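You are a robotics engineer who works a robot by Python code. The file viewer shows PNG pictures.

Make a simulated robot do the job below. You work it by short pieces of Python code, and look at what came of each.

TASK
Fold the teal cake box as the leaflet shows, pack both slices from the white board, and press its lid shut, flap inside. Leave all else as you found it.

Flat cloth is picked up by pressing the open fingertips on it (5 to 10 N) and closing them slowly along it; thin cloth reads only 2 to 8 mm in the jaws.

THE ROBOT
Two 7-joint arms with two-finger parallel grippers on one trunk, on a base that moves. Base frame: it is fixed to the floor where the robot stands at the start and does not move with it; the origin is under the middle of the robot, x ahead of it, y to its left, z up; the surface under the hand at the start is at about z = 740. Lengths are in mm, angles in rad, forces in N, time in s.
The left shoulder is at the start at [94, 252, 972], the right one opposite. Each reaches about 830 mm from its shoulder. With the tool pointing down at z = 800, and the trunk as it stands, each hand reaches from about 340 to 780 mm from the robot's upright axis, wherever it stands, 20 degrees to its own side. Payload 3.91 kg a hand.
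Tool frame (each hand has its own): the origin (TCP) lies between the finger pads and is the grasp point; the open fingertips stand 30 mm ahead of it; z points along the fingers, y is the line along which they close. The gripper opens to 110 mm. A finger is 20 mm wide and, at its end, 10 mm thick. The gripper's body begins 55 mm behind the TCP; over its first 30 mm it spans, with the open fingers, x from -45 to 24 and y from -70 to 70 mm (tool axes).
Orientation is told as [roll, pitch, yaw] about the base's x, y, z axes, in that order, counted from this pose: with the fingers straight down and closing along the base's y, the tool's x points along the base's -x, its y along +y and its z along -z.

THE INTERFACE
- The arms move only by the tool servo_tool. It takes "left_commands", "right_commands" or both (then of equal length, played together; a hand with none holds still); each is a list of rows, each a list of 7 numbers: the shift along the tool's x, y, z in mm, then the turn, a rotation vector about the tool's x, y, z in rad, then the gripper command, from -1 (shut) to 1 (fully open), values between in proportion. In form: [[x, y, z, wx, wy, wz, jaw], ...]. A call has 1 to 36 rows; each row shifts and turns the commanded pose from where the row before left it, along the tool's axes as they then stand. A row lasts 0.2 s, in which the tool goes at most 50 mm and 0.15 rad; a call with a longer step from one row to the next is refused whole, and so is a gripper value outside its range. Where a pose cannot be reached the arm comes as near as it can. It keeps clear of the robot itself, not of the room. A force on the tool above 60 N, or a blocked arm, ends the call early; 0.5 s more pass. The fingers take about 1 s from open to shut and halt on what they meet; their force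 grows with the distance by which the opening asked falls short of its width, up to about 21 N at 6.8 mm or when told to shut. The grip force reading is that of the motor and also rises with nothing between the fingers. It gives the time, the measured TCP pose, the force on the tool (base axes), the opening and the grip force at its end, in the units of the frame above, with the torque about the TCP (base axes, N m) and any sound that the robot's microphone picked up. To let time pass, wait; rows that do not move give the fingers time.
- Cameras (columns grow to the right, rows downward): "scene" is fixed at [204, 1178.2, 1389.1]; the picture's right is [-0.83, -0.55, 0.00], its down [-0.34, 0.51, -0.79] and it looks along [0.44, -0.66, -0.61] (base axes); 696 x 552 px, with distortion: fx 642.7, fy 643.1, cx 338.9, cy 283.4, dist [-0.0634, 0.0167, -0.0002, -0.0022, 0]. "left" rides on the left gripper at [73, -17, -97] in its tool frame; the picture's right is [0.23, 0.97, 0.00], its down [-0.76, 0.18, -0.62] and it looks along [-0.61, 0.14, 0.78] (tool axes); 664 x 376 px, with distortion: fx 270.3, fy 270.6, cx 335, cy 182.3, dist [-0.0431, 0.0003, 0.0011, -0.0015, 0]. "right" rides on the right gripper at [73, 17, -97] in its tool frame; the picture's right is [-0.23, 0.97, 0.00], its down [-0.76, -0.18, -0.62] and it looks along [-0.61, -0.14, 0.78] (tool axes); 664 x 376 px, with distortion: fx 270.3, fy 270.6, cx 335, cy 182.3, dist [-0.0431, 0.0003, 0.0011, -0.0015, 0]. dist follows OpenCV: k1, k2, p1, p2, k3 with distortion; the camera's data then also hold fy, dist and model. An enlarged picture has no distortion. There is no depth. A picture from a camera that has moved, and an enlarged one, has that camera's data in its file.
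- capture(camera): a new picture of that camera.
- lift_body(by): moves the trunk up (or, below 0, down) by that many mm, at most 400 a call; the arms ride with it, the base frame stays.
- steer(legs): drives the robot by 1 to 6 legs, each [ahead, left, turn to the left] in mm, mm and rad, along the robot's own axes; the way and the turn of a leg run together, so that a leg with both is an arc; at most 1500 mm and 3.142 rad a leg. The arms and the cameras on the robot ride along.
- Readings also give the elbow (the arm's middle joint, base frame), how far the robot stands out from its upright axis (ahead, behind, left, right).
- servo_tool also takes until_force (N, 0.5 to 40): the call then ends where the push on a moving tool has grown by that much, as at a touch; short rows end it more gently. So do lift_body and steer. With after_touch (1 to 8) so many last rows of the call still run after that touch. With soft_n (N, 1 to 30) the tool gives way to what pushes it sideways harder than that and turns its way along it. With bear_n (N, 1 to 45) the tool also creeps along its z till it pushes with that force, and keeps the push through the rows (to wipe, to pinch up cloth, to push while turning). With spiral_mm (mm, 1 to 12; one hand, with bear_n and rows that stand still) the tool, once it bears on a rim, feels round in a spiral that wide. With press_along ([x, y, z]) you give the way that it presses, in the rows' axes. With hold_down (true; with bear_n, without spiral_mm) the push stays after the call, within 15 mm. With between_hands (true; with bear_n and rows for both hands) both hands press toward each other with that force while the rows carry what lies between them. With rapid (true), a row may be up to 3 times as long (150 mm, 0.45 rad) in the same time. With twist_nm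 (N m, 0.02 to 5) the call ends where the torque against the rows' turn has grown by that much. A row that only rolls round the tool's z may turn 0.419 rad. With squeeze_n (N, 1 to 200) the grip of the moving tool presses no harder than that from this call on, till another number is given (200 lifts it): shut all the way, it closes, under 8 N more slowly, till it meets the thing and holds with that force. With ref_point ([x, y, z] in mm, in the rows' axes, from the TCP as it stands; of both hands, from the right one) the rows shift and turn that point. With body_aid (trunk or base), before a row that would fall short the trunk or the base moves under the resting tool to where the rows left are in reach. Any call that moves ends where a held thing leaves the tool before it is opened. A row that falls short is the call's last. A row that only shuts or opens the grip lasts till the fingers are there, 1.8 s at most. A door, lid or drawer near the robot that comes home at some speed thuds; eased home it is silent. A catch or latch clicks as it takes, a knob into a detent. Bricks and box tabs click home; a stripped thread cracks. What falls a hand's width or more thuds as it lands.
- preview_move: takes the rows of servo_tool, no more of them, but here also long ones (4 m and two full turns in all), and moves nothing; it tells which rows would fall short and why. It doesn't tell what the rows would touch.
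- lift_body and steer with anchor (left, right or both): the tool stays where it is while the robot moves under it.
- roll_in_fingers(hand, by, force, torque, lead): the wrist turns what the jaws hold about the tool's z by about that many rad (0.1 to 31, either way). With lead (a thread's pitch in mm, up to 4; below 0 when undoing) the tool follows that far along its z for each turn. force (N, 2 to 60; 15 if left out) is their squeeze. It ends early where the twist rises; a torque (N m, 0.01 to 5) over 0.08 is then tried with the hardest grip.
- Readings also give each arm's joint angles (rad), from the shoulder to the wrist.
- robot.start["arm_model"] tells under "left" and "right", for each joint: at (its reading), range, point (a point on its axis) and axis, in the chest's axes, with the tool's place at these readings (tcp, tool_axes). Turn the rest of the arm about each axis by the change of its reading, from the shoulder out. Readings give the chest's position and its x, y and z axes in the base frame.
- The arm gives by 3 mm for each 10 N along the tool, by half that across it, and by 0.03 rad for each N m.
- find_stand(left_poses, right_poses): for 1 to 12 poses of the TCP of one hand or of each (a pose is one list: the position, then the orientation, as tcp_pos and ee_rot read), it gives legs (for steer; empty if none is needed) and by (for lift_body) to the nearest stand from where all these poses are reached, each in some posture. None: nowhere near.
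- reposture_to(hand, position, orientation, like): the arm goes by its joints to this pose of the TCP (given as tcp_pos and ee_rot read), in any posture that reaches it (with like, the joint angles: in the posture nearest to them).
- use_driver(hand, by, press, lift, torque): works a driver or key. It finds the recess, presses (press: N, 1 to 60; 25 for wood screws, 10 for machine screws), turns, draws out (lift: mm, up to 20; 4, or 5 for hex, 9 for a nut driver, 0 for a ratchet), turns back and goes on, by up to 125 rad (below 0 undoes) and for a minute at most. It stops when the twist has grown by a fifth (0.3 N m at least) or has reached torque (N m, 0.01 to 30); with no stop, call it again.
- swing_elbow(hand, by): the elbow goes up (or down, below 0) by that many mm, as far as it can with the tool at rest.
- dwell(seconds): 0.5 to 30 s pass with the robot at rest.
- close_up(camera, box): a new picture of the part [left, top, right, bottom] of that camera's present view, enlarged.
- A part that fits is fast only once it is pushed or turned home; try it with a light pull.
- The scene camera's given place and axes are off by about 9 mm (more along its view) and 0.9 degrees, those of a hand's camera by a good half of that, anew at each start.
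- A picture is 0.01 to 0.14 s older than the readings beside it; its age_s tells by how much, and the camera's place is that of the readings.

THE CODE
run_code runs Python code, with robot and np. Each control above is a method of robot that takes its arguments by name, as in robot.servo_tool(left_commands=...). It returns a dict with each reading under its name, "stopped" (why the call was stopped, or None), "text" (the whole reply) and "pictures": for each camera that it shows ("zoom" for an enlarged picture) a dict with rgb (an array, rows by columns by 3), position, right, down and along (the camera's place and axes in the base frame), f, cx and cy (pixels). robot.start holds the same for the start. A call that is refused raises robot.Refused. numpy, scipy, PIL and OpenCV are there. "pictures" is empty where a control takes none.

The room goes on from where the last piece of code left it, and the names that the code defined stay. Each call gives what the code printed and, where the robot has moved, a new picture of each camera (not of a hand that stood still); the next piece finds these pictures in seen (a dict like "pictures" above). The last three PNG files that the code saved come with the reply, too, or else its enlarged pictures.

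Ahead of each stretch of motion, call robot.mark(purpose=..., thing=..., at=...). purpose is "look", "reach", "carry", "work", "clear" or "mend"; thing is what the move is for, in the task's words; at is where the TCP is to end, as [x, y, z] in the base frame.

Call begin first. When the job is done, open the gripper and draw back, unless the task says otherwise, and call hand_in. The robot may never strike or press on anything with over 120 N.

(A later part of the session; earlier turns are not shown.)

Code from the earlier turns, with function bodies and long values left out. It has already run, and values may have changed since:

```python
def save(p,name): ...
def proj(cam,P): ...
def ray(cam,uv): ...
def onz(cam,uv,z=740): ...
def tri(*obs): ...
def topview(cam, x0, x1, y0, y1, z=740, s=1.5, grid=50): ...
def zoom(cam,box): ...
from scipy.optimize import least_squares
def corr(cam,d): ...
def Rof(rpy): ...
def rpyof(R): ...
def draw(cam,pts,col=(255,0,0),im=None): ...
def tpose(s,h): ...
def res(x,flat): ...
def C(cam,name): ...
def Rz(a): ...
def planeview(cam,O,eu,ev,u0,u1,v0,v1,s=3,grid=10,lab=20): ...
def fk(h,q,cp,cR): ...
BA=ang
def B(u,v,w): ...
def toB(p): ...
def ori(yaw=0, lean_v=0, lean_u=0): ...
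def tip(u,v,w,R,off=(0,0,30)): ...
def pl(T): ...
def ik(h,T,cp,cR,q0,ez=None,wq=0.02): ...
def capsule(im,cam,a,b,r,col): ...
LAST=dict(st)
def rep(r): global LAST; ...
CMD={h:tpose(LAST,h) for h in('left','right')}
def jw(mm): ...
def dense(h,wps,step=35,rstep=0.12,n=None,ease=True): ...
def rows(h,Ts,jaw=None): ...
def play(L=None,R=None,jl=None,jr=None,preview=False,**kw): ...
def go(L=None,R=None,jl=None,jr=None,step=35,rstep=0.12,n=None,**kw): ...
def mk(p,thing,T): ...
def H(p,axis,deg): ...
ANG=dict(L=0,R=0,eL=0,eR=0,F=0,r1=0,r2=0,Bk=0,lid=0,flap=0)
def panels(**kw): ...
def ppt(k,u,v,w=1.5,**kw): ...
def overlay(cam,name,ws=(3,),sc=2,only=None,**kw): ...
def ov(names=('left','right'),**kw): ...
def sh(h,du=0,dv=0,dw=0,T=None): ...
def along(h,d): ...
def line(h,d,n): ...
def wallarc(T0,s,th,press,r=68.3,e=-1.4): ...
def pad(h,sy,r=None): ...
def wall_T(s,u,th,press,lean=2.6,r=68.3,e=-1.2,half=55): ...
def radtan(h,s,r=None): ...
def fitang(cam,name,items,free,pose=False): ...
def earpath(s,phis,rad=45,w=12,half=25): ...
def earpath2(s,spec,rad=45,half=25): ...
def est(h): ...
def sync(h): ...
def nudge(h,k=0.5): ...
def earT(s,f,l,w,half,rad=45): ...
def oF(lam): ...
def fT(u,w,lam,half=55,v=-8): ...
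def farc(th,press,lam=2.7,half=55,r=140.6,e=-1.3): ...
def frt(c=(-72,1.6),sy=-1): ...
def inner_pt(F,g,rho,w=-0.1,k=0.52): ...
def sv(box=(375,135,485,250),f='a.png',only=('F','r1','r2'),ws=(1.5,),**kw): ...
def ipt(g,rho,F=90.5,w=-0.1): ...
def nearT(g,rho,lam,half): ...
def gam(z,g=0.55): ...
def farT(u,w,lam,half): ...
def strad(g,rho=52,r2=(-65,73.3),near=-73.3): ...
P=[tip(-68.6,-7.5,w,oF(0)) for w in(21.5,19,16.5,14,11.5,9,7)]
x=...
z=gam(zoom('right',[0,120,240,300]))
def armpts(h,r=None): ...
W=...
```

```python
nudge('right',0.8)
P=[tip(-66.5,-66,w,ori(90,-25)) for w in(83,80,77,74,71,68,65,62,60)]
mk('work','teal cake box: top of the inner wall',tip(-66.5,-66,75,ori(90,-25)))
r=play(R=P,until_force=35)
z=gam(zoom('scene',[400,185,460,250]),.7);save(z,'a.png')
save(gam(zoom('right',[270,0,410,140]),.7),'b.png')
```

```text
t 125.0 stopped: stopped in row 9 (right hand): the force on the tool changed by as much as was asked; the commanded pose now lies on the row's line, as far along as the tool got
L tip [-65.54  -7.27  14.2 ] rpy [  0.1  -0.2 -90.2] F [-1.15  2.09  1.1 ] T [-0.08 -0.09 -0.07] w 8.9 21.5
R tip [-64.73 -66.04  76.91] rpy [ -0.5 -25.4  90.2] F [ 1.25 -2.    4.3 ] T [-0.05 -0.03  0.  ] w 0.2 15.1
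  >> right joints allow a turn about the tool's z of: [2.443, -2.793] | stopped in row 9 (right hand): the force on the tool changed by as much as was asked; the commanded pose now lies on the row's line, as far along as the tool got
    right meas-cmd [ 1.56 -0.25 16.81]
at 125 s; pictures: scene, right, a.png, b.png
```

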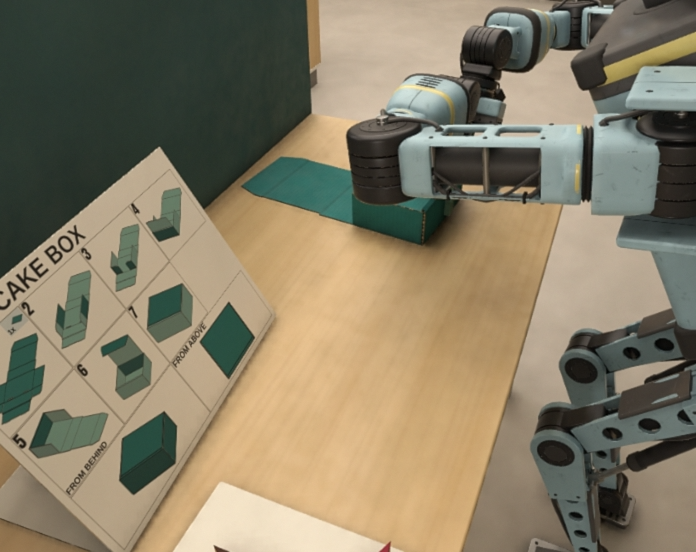

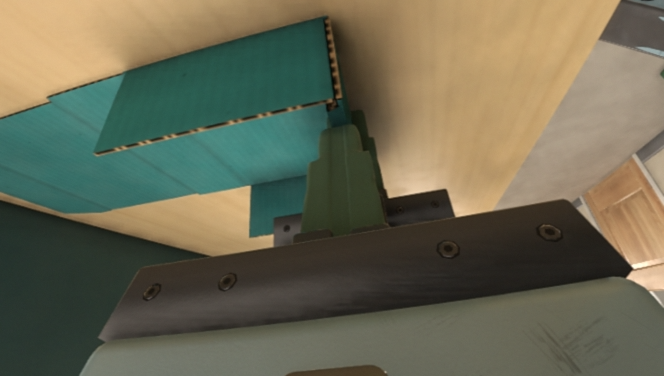

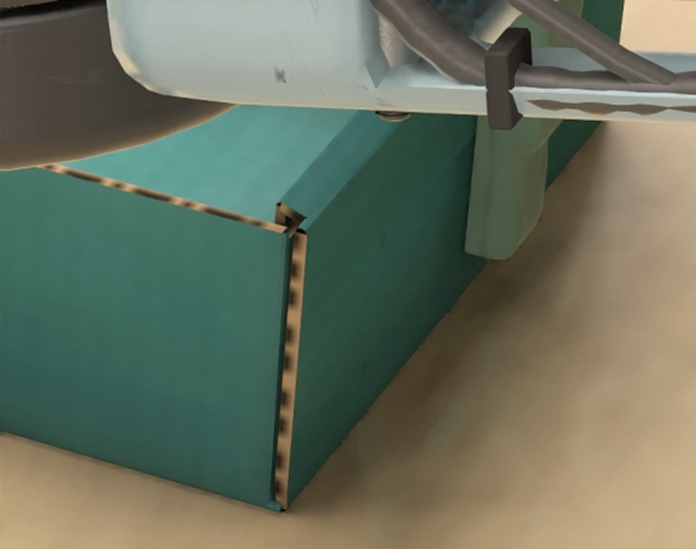

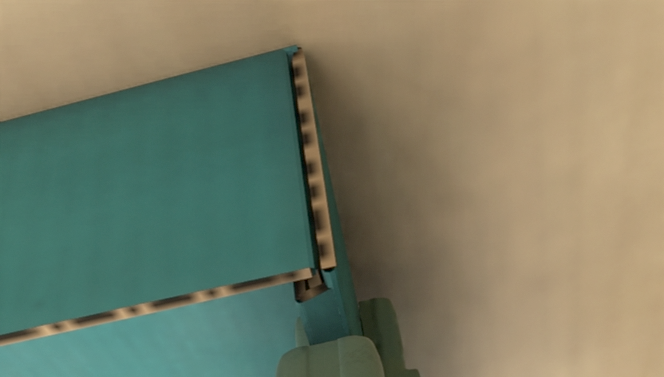

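```python
print(r['text'])
BO=B(2.0,0,0)
save(gam(zoom('scene',[414,199,436,217]),.6),'a.png')
save(gam(zoom('left',[300,0,480,150]),.6),'b.png')
save(gam(zoom('right',[310,85,360,125]),.6),'c.png')
```

```text
clock: 125.0
left_tcp_pos: [616.7, 215.3, 784.2]
left_ee_rot: [0.001, -0.003, -1.499]
left_force: [-1.3, 2.0, 1.1]
left_wrist_torque: [-0.07, -0.1, -0.07]
left_gripper_width: 8.9
left_finger_force: 21.5
left_joint angles: [1.96, 0.194, -1.663, 1.775, 1.381, -1.482, 0.012]
left_elbow: [570.3, 518.4, 1006.3]
right_tcp_pos: [622.7, 143.8, 844.0]
right_ee_rot: [-0.009, -0.444, 1.65]
right_force: [1.4, -1.9, 4.3]
right_wrist_torque: [-0.05, -0.03, 0.0]
right_gripper_width: 0.2
right_finger_force: 15.1
right_joint angles: [1.827, 0.777, -1.386, 2.147, 1.464, -1.229, -0.23]
right_elbow: [557.3, -238.2, 992.7]
right joints allow a turn about the tool's z of: [2.443, -2.793]
trunk travel left (down, up): [-329.0, 186.0]
robot x, y, heading: [191.2, 197.1, 0.081]
stands out: [486.0, 311.0, 340.0, 532.0]
chest position: [251.2, 203.8, 1075.7]
chest axes: [[0.8447, 0.0724, -0.5304], [-0.0854, 0.9963, 0.0], [0.5285, 0.0453, 0.8477]]
stopped in row 9 (right hand): the force on the tool changed by as much as was asked; the commanded pose now lies on the row's line, as far along as the tool got
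at 125 s; pictures: a.png, b.png, c.png
```

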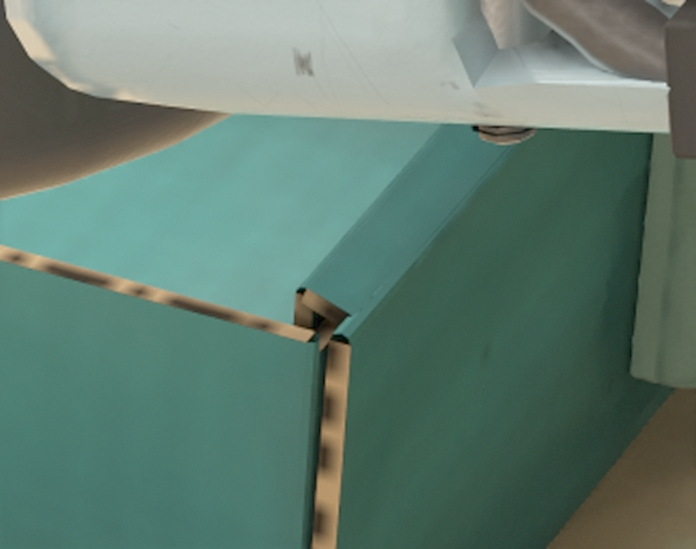

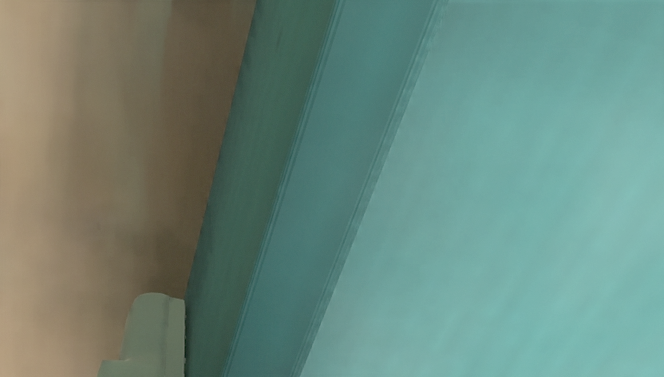

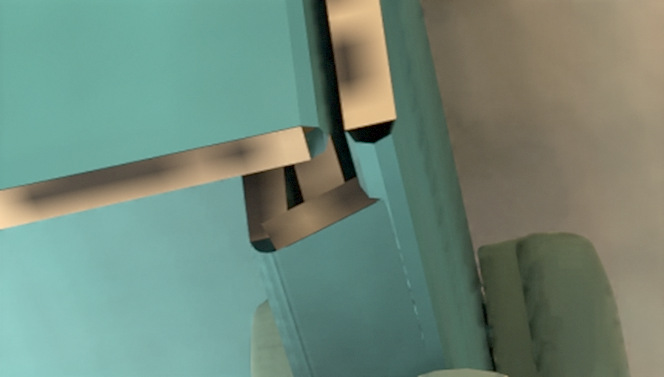

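```python
def fitrel(cam,name,items,free):
    c=C(cam,name)
    def f(x):
        e=np.array([proj(c,B(*ppt(k,*p,**dict(zip(free,x)))))[0]-uv for k,p,uv in items]);return (e-e.mean(0)).ravel()
    o=least_squares(f,list(free.values()));print(list(free),o.x,'res',o.fun.round(1));return o.x
zs=zoom('scene',[414,199,436,217]);zr_=zoom('right',[310,85,360,125])
fitrel(zs,'scene',[('F',(-140,92.6,1.5),(340,343)),('L',(-68,159.3,1.5),(313,336)),('r1',(-147.3,88,1.5),(303,295)),('r1',(-140,88,1.5),(345,320))],{'L':87,'r1':65,'F':90})
fitrel(zr_,'right',[('F',(-140,-92.6,1.5),(369,125)),('R',(-68,-159.3,1.5),(308,145)),('r1',(-147.3,-88,1.5),(268,235)),('r1',(-140,-88,1.5),(366,190))],{'R':89,'r1':65,'F':90})
```

```text
['L', 'r1', 'F'] [88.21 73.   91.05] res [-3.  -1.   0.   0.  -5.2 -2.2  8.2  3.2]
['R', 'r1', 'F'] [88.94 74.73 90.78] res [ -3.4  -2.2   0.1  -0.  -14.1   6.5  17.5  -4.2]
at 125 s; pictures: 224_zoom.png, 225_zoom.png
```

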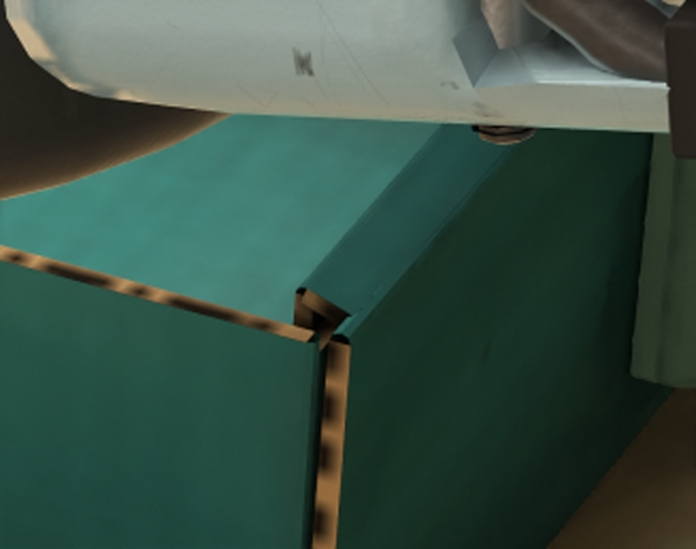

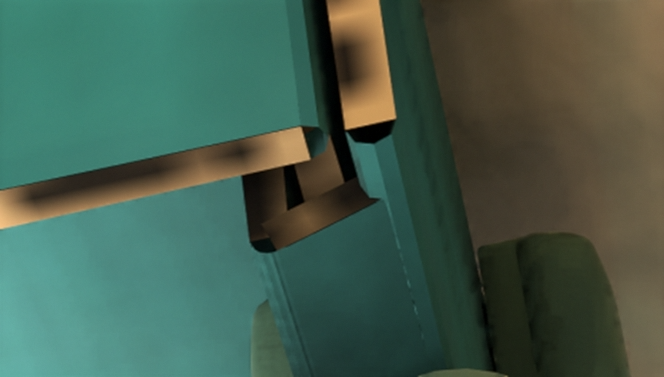

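```python
sync('left')
mk('work','teal cake box: inner wall tabs',sh('left',dw=-3))
r=play(L=line('left',(0,0,-3),2),squeeze_n=11)
mk('work','teal cake box: top of the inner wall',sh('right',dw=-2))
P=line('right',(-0.8,0,-12),3)
r=play(R=P+[P[-1]]*3,bear_n=42,press_along=along('right',(0,0,-1)),hold_down=True)
save(gam(zoom('scene',[414,199,436,217]),.6),'a.png')
save(gam(zoom('right',[310,85,360,125]),.6),'c.png')
```

```text
t 125.5 stopped: None
L tip [-67.6   -7.27  14.2 ] rpy [ -0.1  -0.2 -90.2] F [-1.85  0.74  7.8 ] T [ 0.16 -0.11  0.  ] w 8.9 10.8
R tip [-67.11 -66.08  76.73] rpy [ -0.3 -25.1  90.1] F [ 2.53 -1.09  3.3 ] T [ 0.02 -0.06 -0.03] w 0.2 15.7
  >> left joints allow a turn about the tool's z of: [2.967, -3.142]
    left meas-cmd [-0.17  0.31  3.33]
t 126.9 stopped: None
L tip [-67.76  -8.62  12.8 ] rpy [ -0.2  -0.3 -90.1] F [ 3.42 -1.26  2.9 ] T [ 0.12 -0.02 -0.03] w 9.2 11.5
R tip [-66.78 -66.05  74.84] rpy [ -1.3 -25.6  90.5] F [ 0.27 -3.13 41.3 ] T [ 0.07 -0.1  -0.01] w 0.2 14.6
  >> right joints allow a turn about the tool's z of: [2.443, -2.793] | heard: click, click
    right meas-cmd [ 0.58 -0.67 11.19]
at 127 s; pictures: scene, a.png, c.png
```

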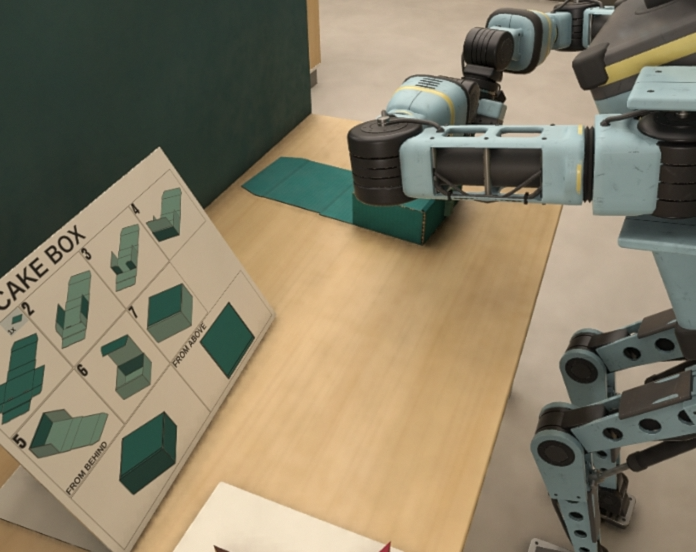

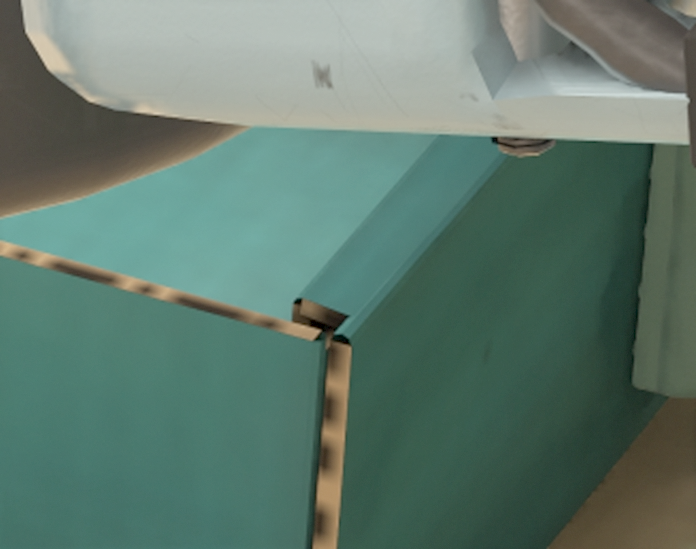

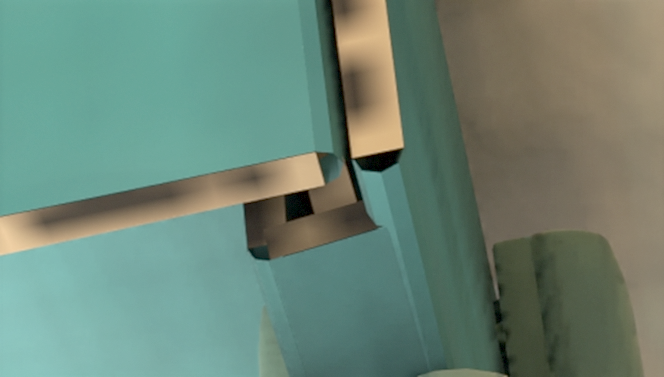

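```python
BO=B(-1.2,-1,0);ANG.update(F=90,r1=90,r2=90,L=89.5,R=89.5)
sync('right');nudge('left',0.6)
def oR(lam): return ori(90,0,lam)   # right hand, closing along u; tool -y = +u
print(Rz(BA).T@oR(2.6))
DU,DV=-155,-25
GL0=tpose(LAST,'left')
Lw=[sh('left',-3,0,0.5),sh('left',DU,DV,0.5)]
Rw=[tip(-62,-82,100,ori(90,-24)),tip(20,-82,104,ori(90,-14)),tip(118,-42,45,ori(90,-2,2.6)),tip(338+DU+7,DV-7,7,oR(2.6),(0,-55,30))]
go(Lw,Rw,-1,1,step=28,preview=True)
for T in [tip(272+DU+66*np.cos(t),DV-7,66*np.sin(t),oR(l),(0,-hf,30)) for t,l,hf in((0,2.6,55),(1.0,15,55),(1.4,20,30),(2.2,20,15))]:
    q,P,e=ik('right',T,np.array(LAST['chest position']),np.array(LAST['chest axes']).T,np.array(LAST['right_joint angles']));print(q,e)
```

```text
[[-0.   -1.   -0.05]
 [-1.    0.   -0.  ]
 [ 0.    0.05 -1.  ]]
12 every row is in reach
[ 1.92  0.09 -1.53  0.92  1.43 -1.49 -0.73] 0.06291519627792795
[ 2.    0.05 -1.45  0.83  1.58 -1.75 -0.78] 0.07750208642603912
[ 2.   -0.04 -1.42  0.62  1.59 -1.83 -0.88] 0.13082805110647083
[ 1.96  0.1  -1.45  0.96  1.64 -1.79 -0.69] 0.058509077246338324
at 127 s; pictures: scene
```

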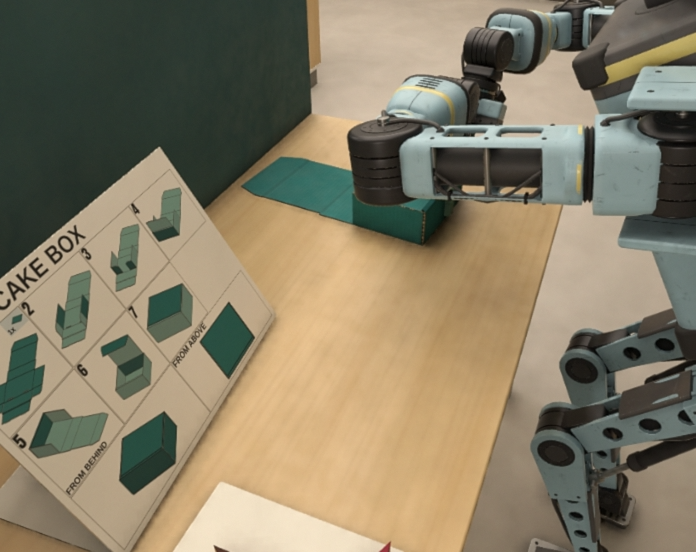

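```python
Rw[-1]=tip(338+DU+7,DV-7,11,oR(2.6),(0,-55,30))
PR=dense('right',Rw,step=26);n=len(PR)
PL=[CMD['left']]*3+dense('left',[Lw[-1]],step=26,n=n-4)
mk('carry','teal cake box',PL[-1])
r=play(PL,PR,-1,[-1]*4+[1],squeeze_n=200)
BO=B(DU,DV,0);print(pad('right',-1),pad('left',-1),pad('left',1))
ov(('right','scene'))
```

```text
t 129.8 stopped: None
L tip [-220.03  -31.77   12.7 ] rpy [ -0.2  -0.2 -90.1] F [0.2  1.29 2.6 ] T [-0.22 -0.16  0.06] w 9.3 21.5
R tip [133.23 -35.08   4.16] rpy [ 3.5  0.6 90.3] F [-2.93 -1.69  4.6 ] T [-0.   -0.19 -0.09] w 109.1 0.0
  >> left joints allow a turn about the tool's z of: [3.491, -2.618] | right joints allow a turn about the tool's z of: [3.84, -2.094]
    left meas-cmd [1.76 0.32 0.69]
    right meas-cmd [-1.36 -2.74 -9.36]
[342.68  -9.83   0.83] [-69.68  -6.76  12.72] [-60.38  -6.78  12.68]
at 130 s; pictures: scene, right, left, a.png, b.png
```

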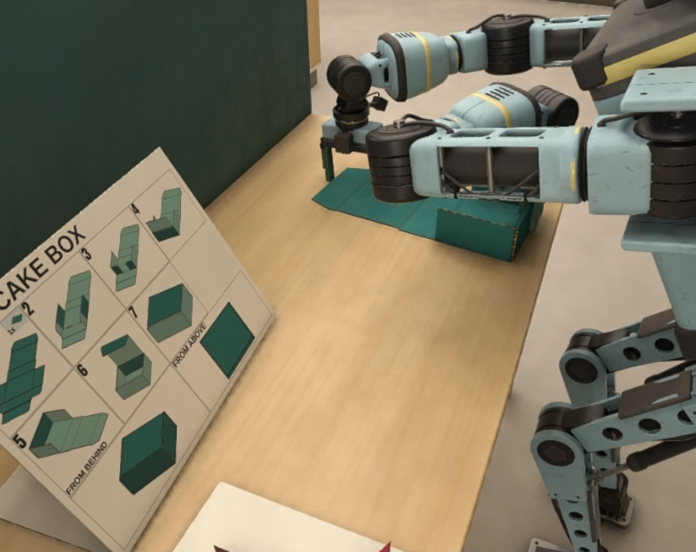

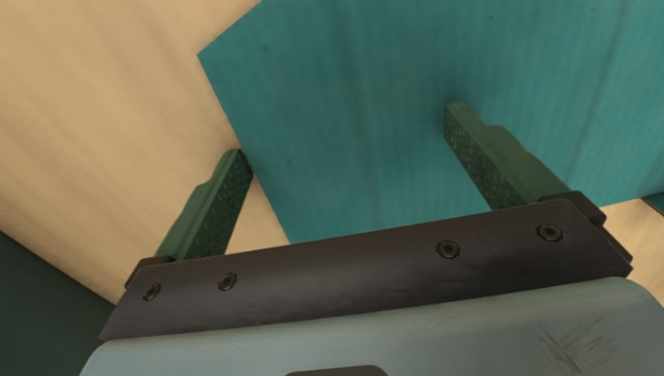

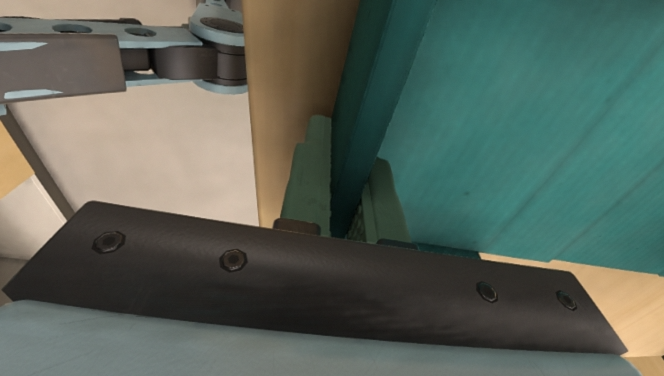

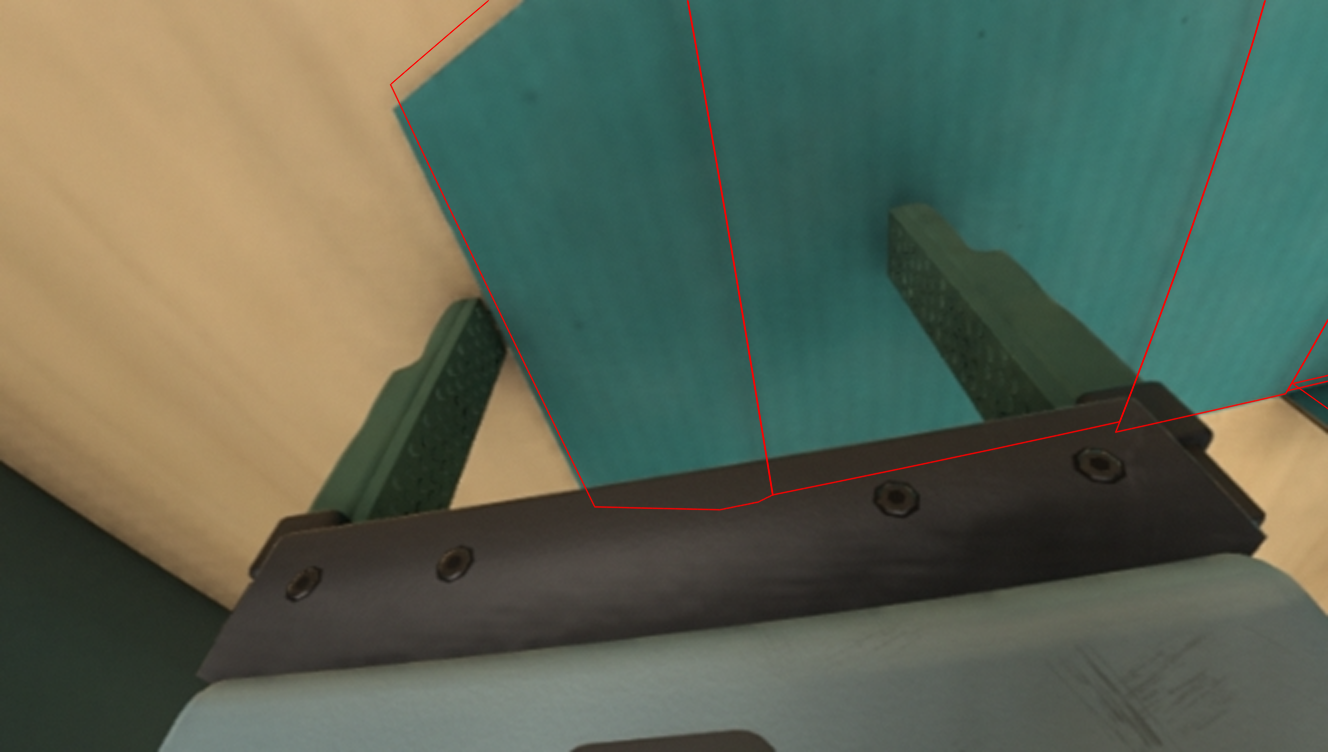

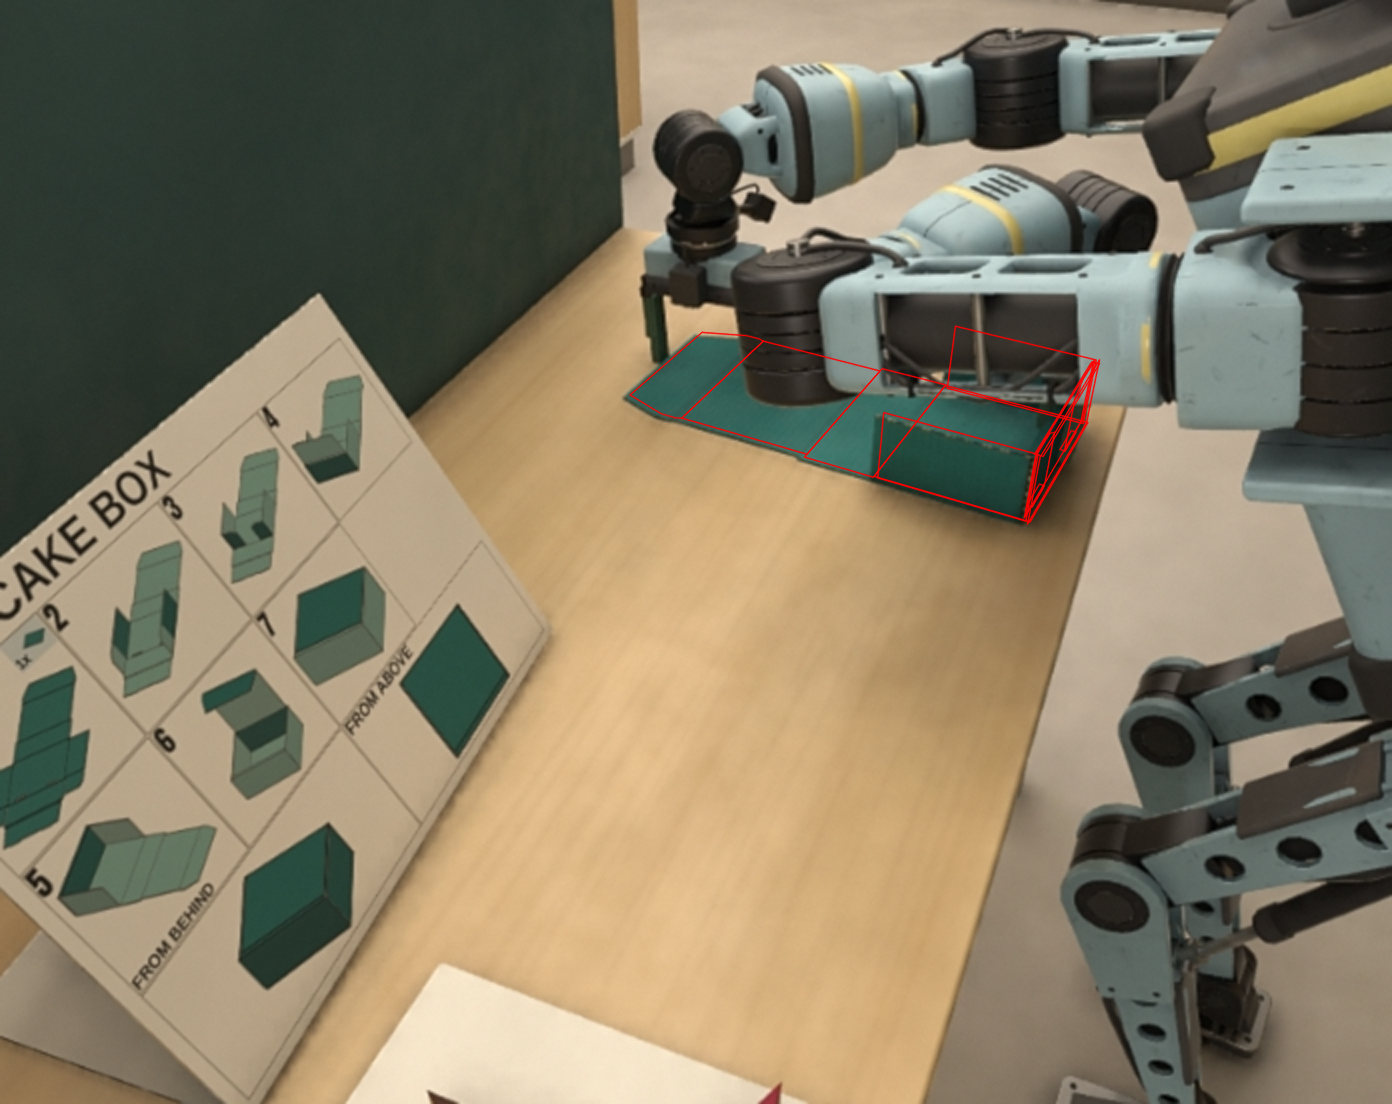

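```python
BO=B(2.5,0,0)
def rT(u,w,lam,half=55,v=-8): return tip(u,v,w,oR(lam),(0,-half,30))
def rrt(c=(272,1.6),sy=-1):
    p=pad('right',sy);F=Rz(BA).T@LAST['right_force'];d=np.array([p[0]-c[0],p[2]-c[1]]);n=np.linalg.norm(d);d/=n;f=np.array([F[0],F[2]])
    print('pad',p,'r',round(n,1),'ang',round(np.degrees(np.arctan2(d[1],d[0])),1),'Fr',round(f@d,1),'Ft',round(f@[d[1],-d[0]],1))
print(toB(CMD['right'][0]+CMD['right'][1]@[0,-55,30]))
P=[rT(u,-0.2,3.2) for u in(339,336,333,331)]
mk('work','teal cake box: lid flap',P[-1])
r=play(R=P+[P[-1]]*2);rrt()
save(zoom('right',[180,115,310,189]),'a.png')
```

```text
[340.84  -9.43  -0.85]
t 131.0 stopped: None
L tip [-70.22  -5.88  12.  ] rpy [ -0.5  -0.2 -90.1] F [-7.65  0.98  2.9 ] T [-0.09 -0.06  0.08] w 9.3 20.9
R tip [279.36  -9.47   2.02] rpy [ 2.3  0.1 89.7] F [ 9.37 -0.8   0.4 ] T [ 0.   -0.34  0.01] w 110.0 0.1
  >> right joints allow a turn about the tool's z of: [3.665, -2.269]
    right meas-cmd [ 2.8  -1.41 -0.82]
pad [334.32  -9.79  -0.18] r 62.3 ang -1.6 Fr 9.4 Ft -0.7
at 131 s; pictures: scene, right, left, a.png
```

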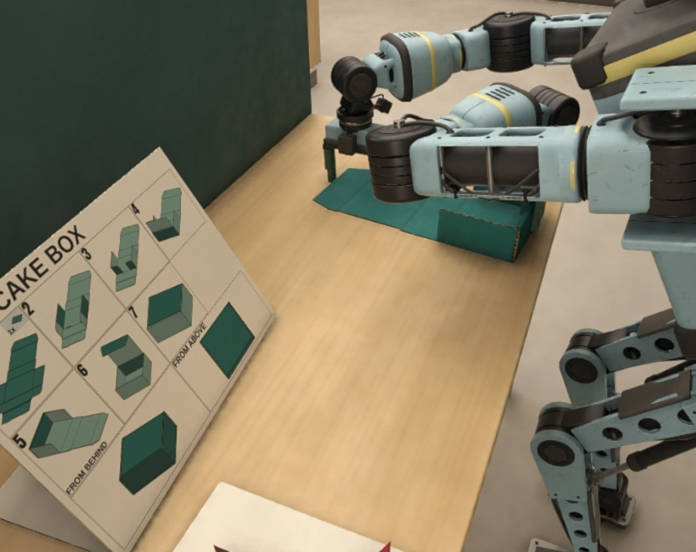

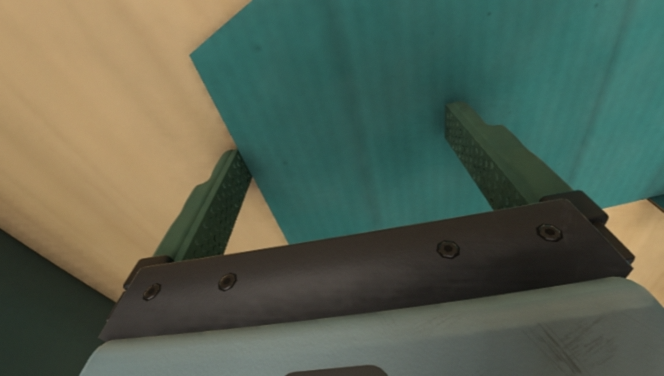

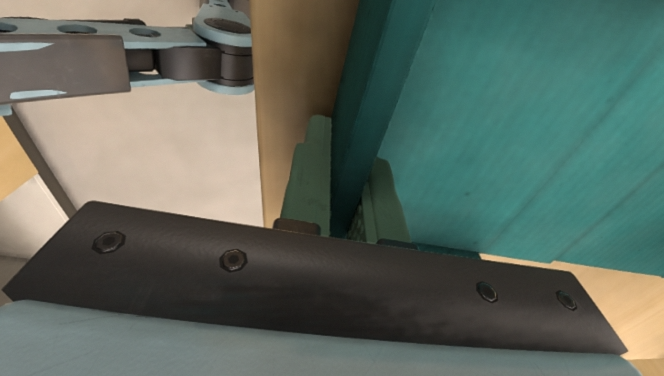

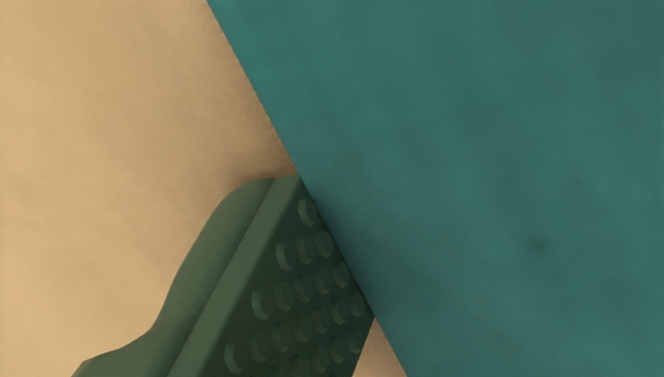

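```python
def flapT(th,Fr,lam,half=55,r=66,e=-1.4,Ft=2.5):
    t=np.radians(th);Ft=min(Ft,th/8)
    Fh=Fr*np.cos(t)+Ft*np.sin(t);Fv=Fr*np.sin(t)-Ft*np.cos(t)
    return rT(272+r*np.cos(t)-e*np.sin(t)-.75*Fh,1.4+r*np.sin(t)+e*np.cos(t)-.45*Fv,lam,half)
P=[flapT(*a) for a in((0,12,3.3),(1.5,12.5,3.3),(5,12.5,3.3),(10,13,3.5),(16,13,4),(22,13,5),(28,12.5,6),(34,12,8),(38,11,10))]
mk('work','teal cake box: lid flap',P[-1])
r=play(R=P);rrt()
save(zoom('right',[180,115,310,189]),'b.png');z=sv((290,140,450,260),only=('Bk','lid','flap'),flap=38)
```

```text
t 133.8 stopped: None
L tip [-67.85  -6.68  12.5 ] rpy [ -0.3  -0.3 -90.2] F [-0.97 -0.93  3.1 ] T [ 0.34 -0.06  0.02] w 9.3 21.1
R tip [261.27  -9.76  48.34] rpy [ 9.9  0.3 89.5] F [-0.11 -0.09  0.8 ] T [-0.03  0.02  0.01] w 109.9 0.0
  >> right joints allow a turn about the tool's z of: [3.665, -2.269]
    right meas-cmd [-1.86 -1.66  0.04]
pad [315.4  -10.28  38.94] r 57.3 ang 40.7 Fr 0.4 Ft -0.7
at 134 s; pictures: scene, right, left, b.png, a.png
```

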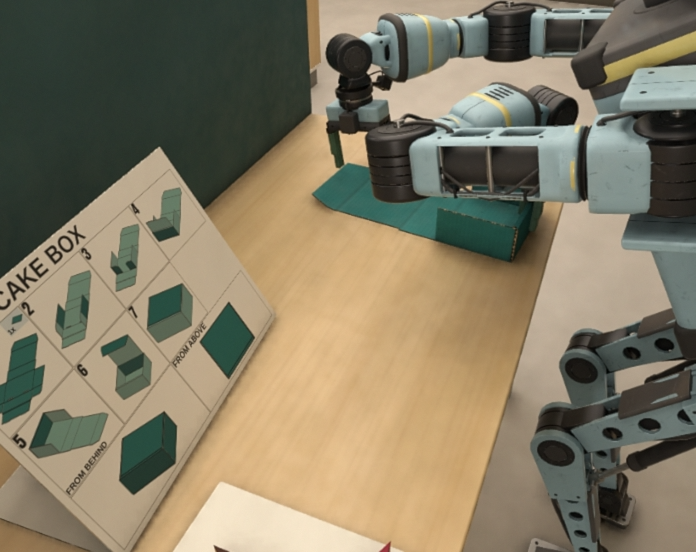

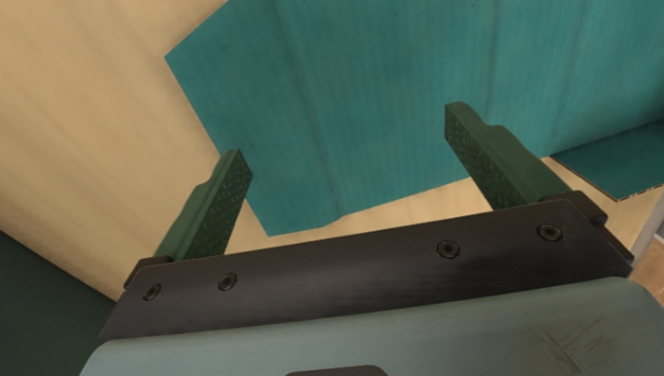

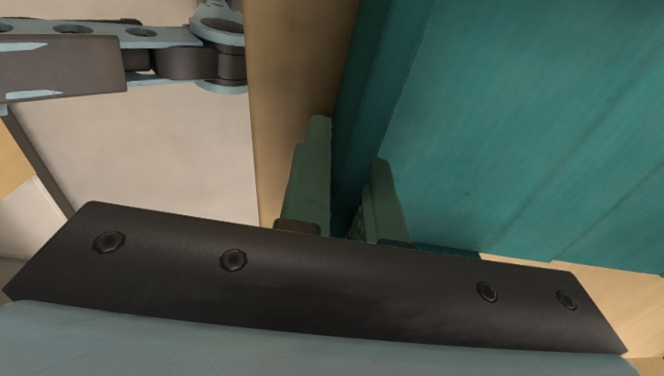

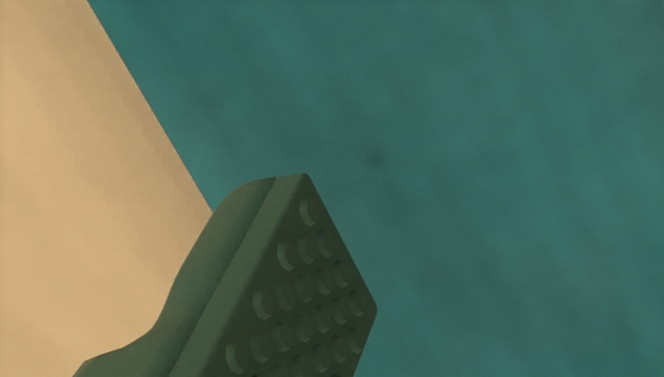

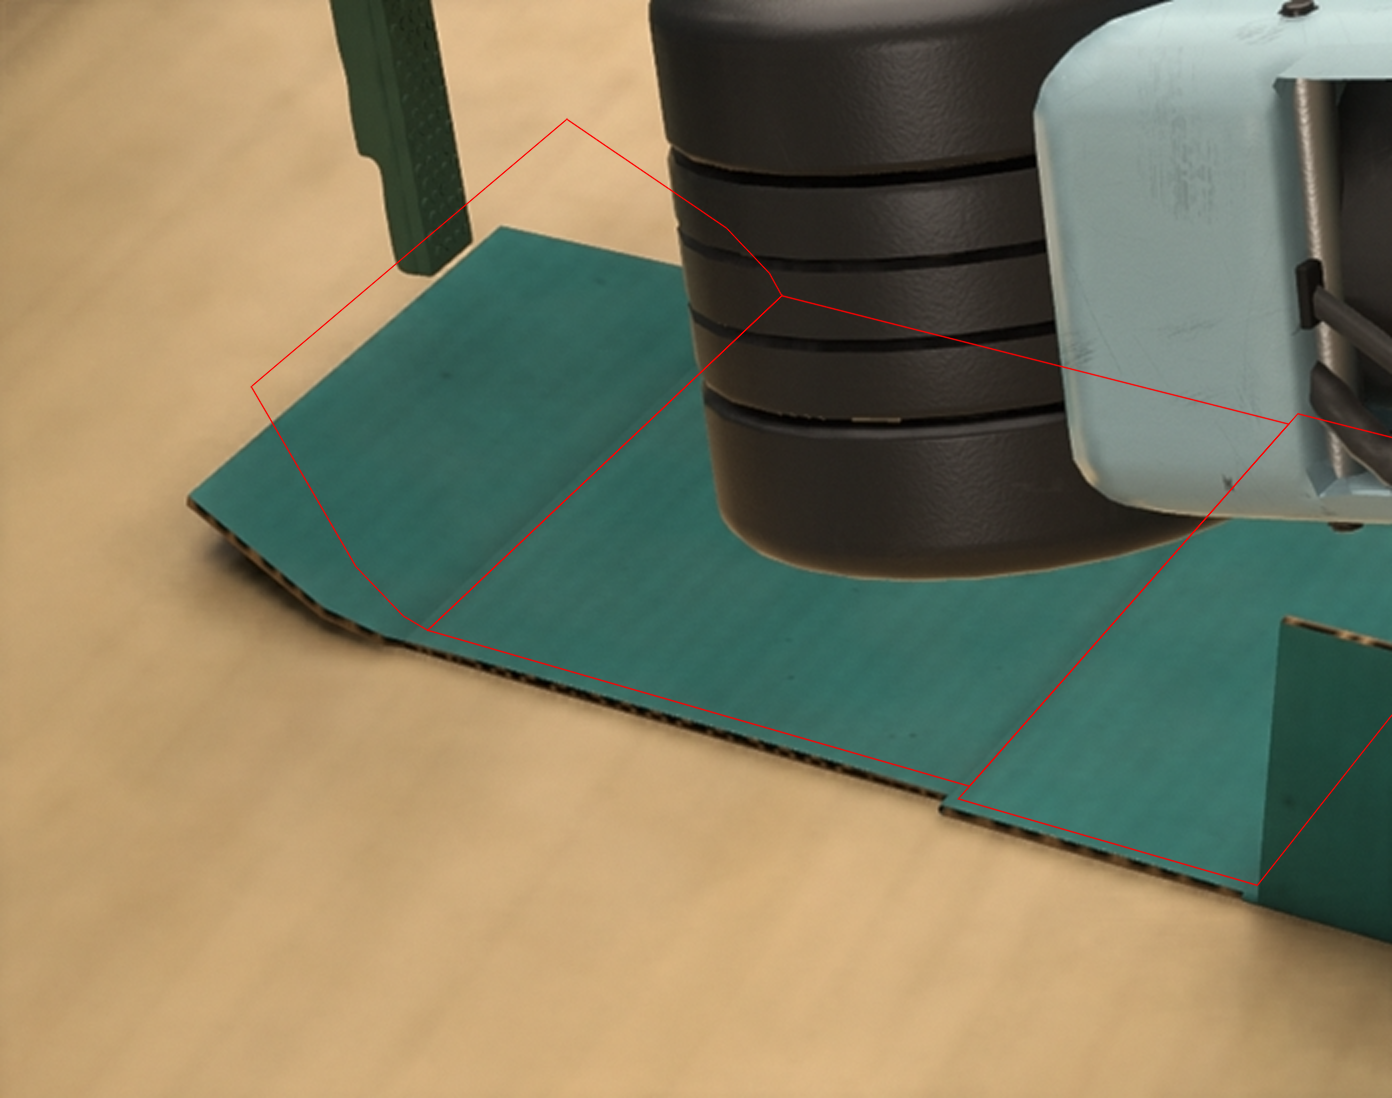

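```python
x=fitrel(z,'scene',[('flap',(338,73.5,1.5),(190,500)),('flap',(338,-73.5,3),(501,227)),('Bk',(140,92.5,1.5),(942,808)),('L',(69,159.3,1.5),(1283,621))],{'flap':13})
c=seen['right'];y=fitang(c,'right',[('flap',(338,-73.5,3),(165,57)),('flap',(338,73.5,3),(268,236)),('L',(69,91,3),(551,157))],{'flap':13},pose=True)
def flap2(th,Fr,lam,half=55,up=11,r=66,e=-1.6,Ft=2.5):
    t=np.radians(th);Ft=min(Ft,max(0,th-x[0])/7)
    Fh=Fr*np.cos(t)+Ft*np.sin(t);Fv=Fr*np.sin(t)-Ft*np.cos(t)
    return tip(272+r*np.cos(t)-e*np.sin(t)-.7*Fh,-7,1.6+r*np.sin(t)+e*np.cos(t)-.45*Fv,oR(lam),(0,-half,30-up))
P=[rT(330,35,7),rT(341,25,4),rT(342,12,3.3),rT(341,4,3.3)]+[flap2(*a) for a in((x[0],1,3.3),(x[0]+1,7,3.3),(x[0]+5,10,3.3),(x[0]+11,10,3.3),(x[0]+18,9,3.3),(39,7,3.3),(46,6,3.3))]
print([toB(T[0]+T[1]@[0,-55,30]) for T in P])
```

```text
['flap'] [20.82] res [ 271.4    9.1  118.7  145.3 -109.9 -121.6 -280.1  -32.8]
['flap'] [ 7.89 -1.13  5.32 -0.12] res [ 0.6 -0.2  0.4  0.2 -2.2 -1.5 -0.1  0.3 -0. ]
[array([330.,  -8.,  35.]), array([341.,  -8.,  25.]), array([342.,  -8.,  12.]), array([341.,  -8.,   4.]), array([332.97,  -7.  ,  12.43]), array([328.65,  -7.  ,  12.56]), array([324.95,  -7.  ,  16.26]), array([321.76,  -7.  ,  22.29]), array([317.78,  -7.  ,  29.09]), array([318.76,  -7.  ,  29.8 ]), array([314.19,  -7.  ,  35.82])]
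at 134 s; pictures: none, as the robot has not moved
```

```python
it=[('flap',(338,73.5,1.5),(95,250)),('flap',(338,-73.5,3),(250.5,113.5)),('Bk',(140,92.5,1.5),(471,404)),('L',(69,159.3,1.5),(641.5,310.5))]
x=fitrel(z,'scene',it,{'flap':13});fitang(z,'scene',it,{'flap':13},pose=True)
print(toB(tri((C(z,'scene'),(250.5,113.5)),(C(c,'right'),(165,57)))[0]),toB(tri((C(z,'scene'),(95,248)),(C(c,'right'),(268,236)))[0]))
```

```text
['flap'] [9.9] res [-0.5  0.7  1.2 -0.5 -0.5  2.3 -0.2 -2.4]
['flap'] [9.19 0.6  6.55 0.02] res [-1.3  1.1  1.4 -1.1 -0.3  2.2  0.3 -2.5  0.   0.3  0. ]
[337.85 -68.47  11.47] [337.36  78.22  12.15]
at 134 s; pictures: none, as the robot has not moved
```

```python
BO=B(0,5.5,0);nudge('right',0.5)
def rT(u,w,lam,half=55,v=-12): return tip(u,v,w,oR(lam),(0,-half,30))
def flap2(th,Fr,lam,half=55,up=8.5,r=66,e=-1.6,Ft=2.5):
    t=np.radians(th);Ft=min(Ft,max(0,th-9)/7)
    Fh=Fr*np.cos(t)+Ft*np.sin(t);Fv=Fr*np.sin(t)-Ft*np.cos(t)
    return tip(272+r*np.cos(t)-e*np.sin(t)-.7*Fh,-12,1.6+r*np.sin(t)+e*np.cos(t)-.45*Fv,oR(lam),(0,-half,30-up))
P=[rT(328,36,7),rT(340,27,4),rT(343,14,3.5),rT(342,4,3.5),rT(339,2,3.5)]+[flap2(*a) for a in((9.5,5,3.5),(11,9,3.5),(15,11,3.5),(21,11,3.5),(28,10,3.5),(35,8,3.5),(42,7,3.5),(48,6,3.5))]
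mk('mend','teal cake box: lid flap',P[-1])
r=play(R=P);rrt()
save(zoom('right',[180,115,310,189]),'b.png');z=sv((290,140,450,260),only=('Bk','lid','flap'),flap=48)
```

```text
t 136.7 stopped: None
L tip [-69.59 -11.51  12.4 ] rpy [ -0.5  -0.4 -90.1] F [-5.71  0.03  3.4 ] T [-0.09 -0.07  0.03] w 9.3 21.0
R tip [257.21  -9.25  45.23] rpy [ 2.7  0.  89.9] F [ 4.49 -0.24  1.6 ] T [-0.   -0.17 -0.04] w 109.8 0.5
  >> right joints allow a turn about the tool's z of: [3.665, -2.269]
    right meas-cmd [-1.03  2.74  2.06]
pad [312.05  -9.35  42.65] r 57.4 ang 45.7 Fr 4.3 Ft 2.1
at 137 s; pictures: scene, right, b.png, a.png
```

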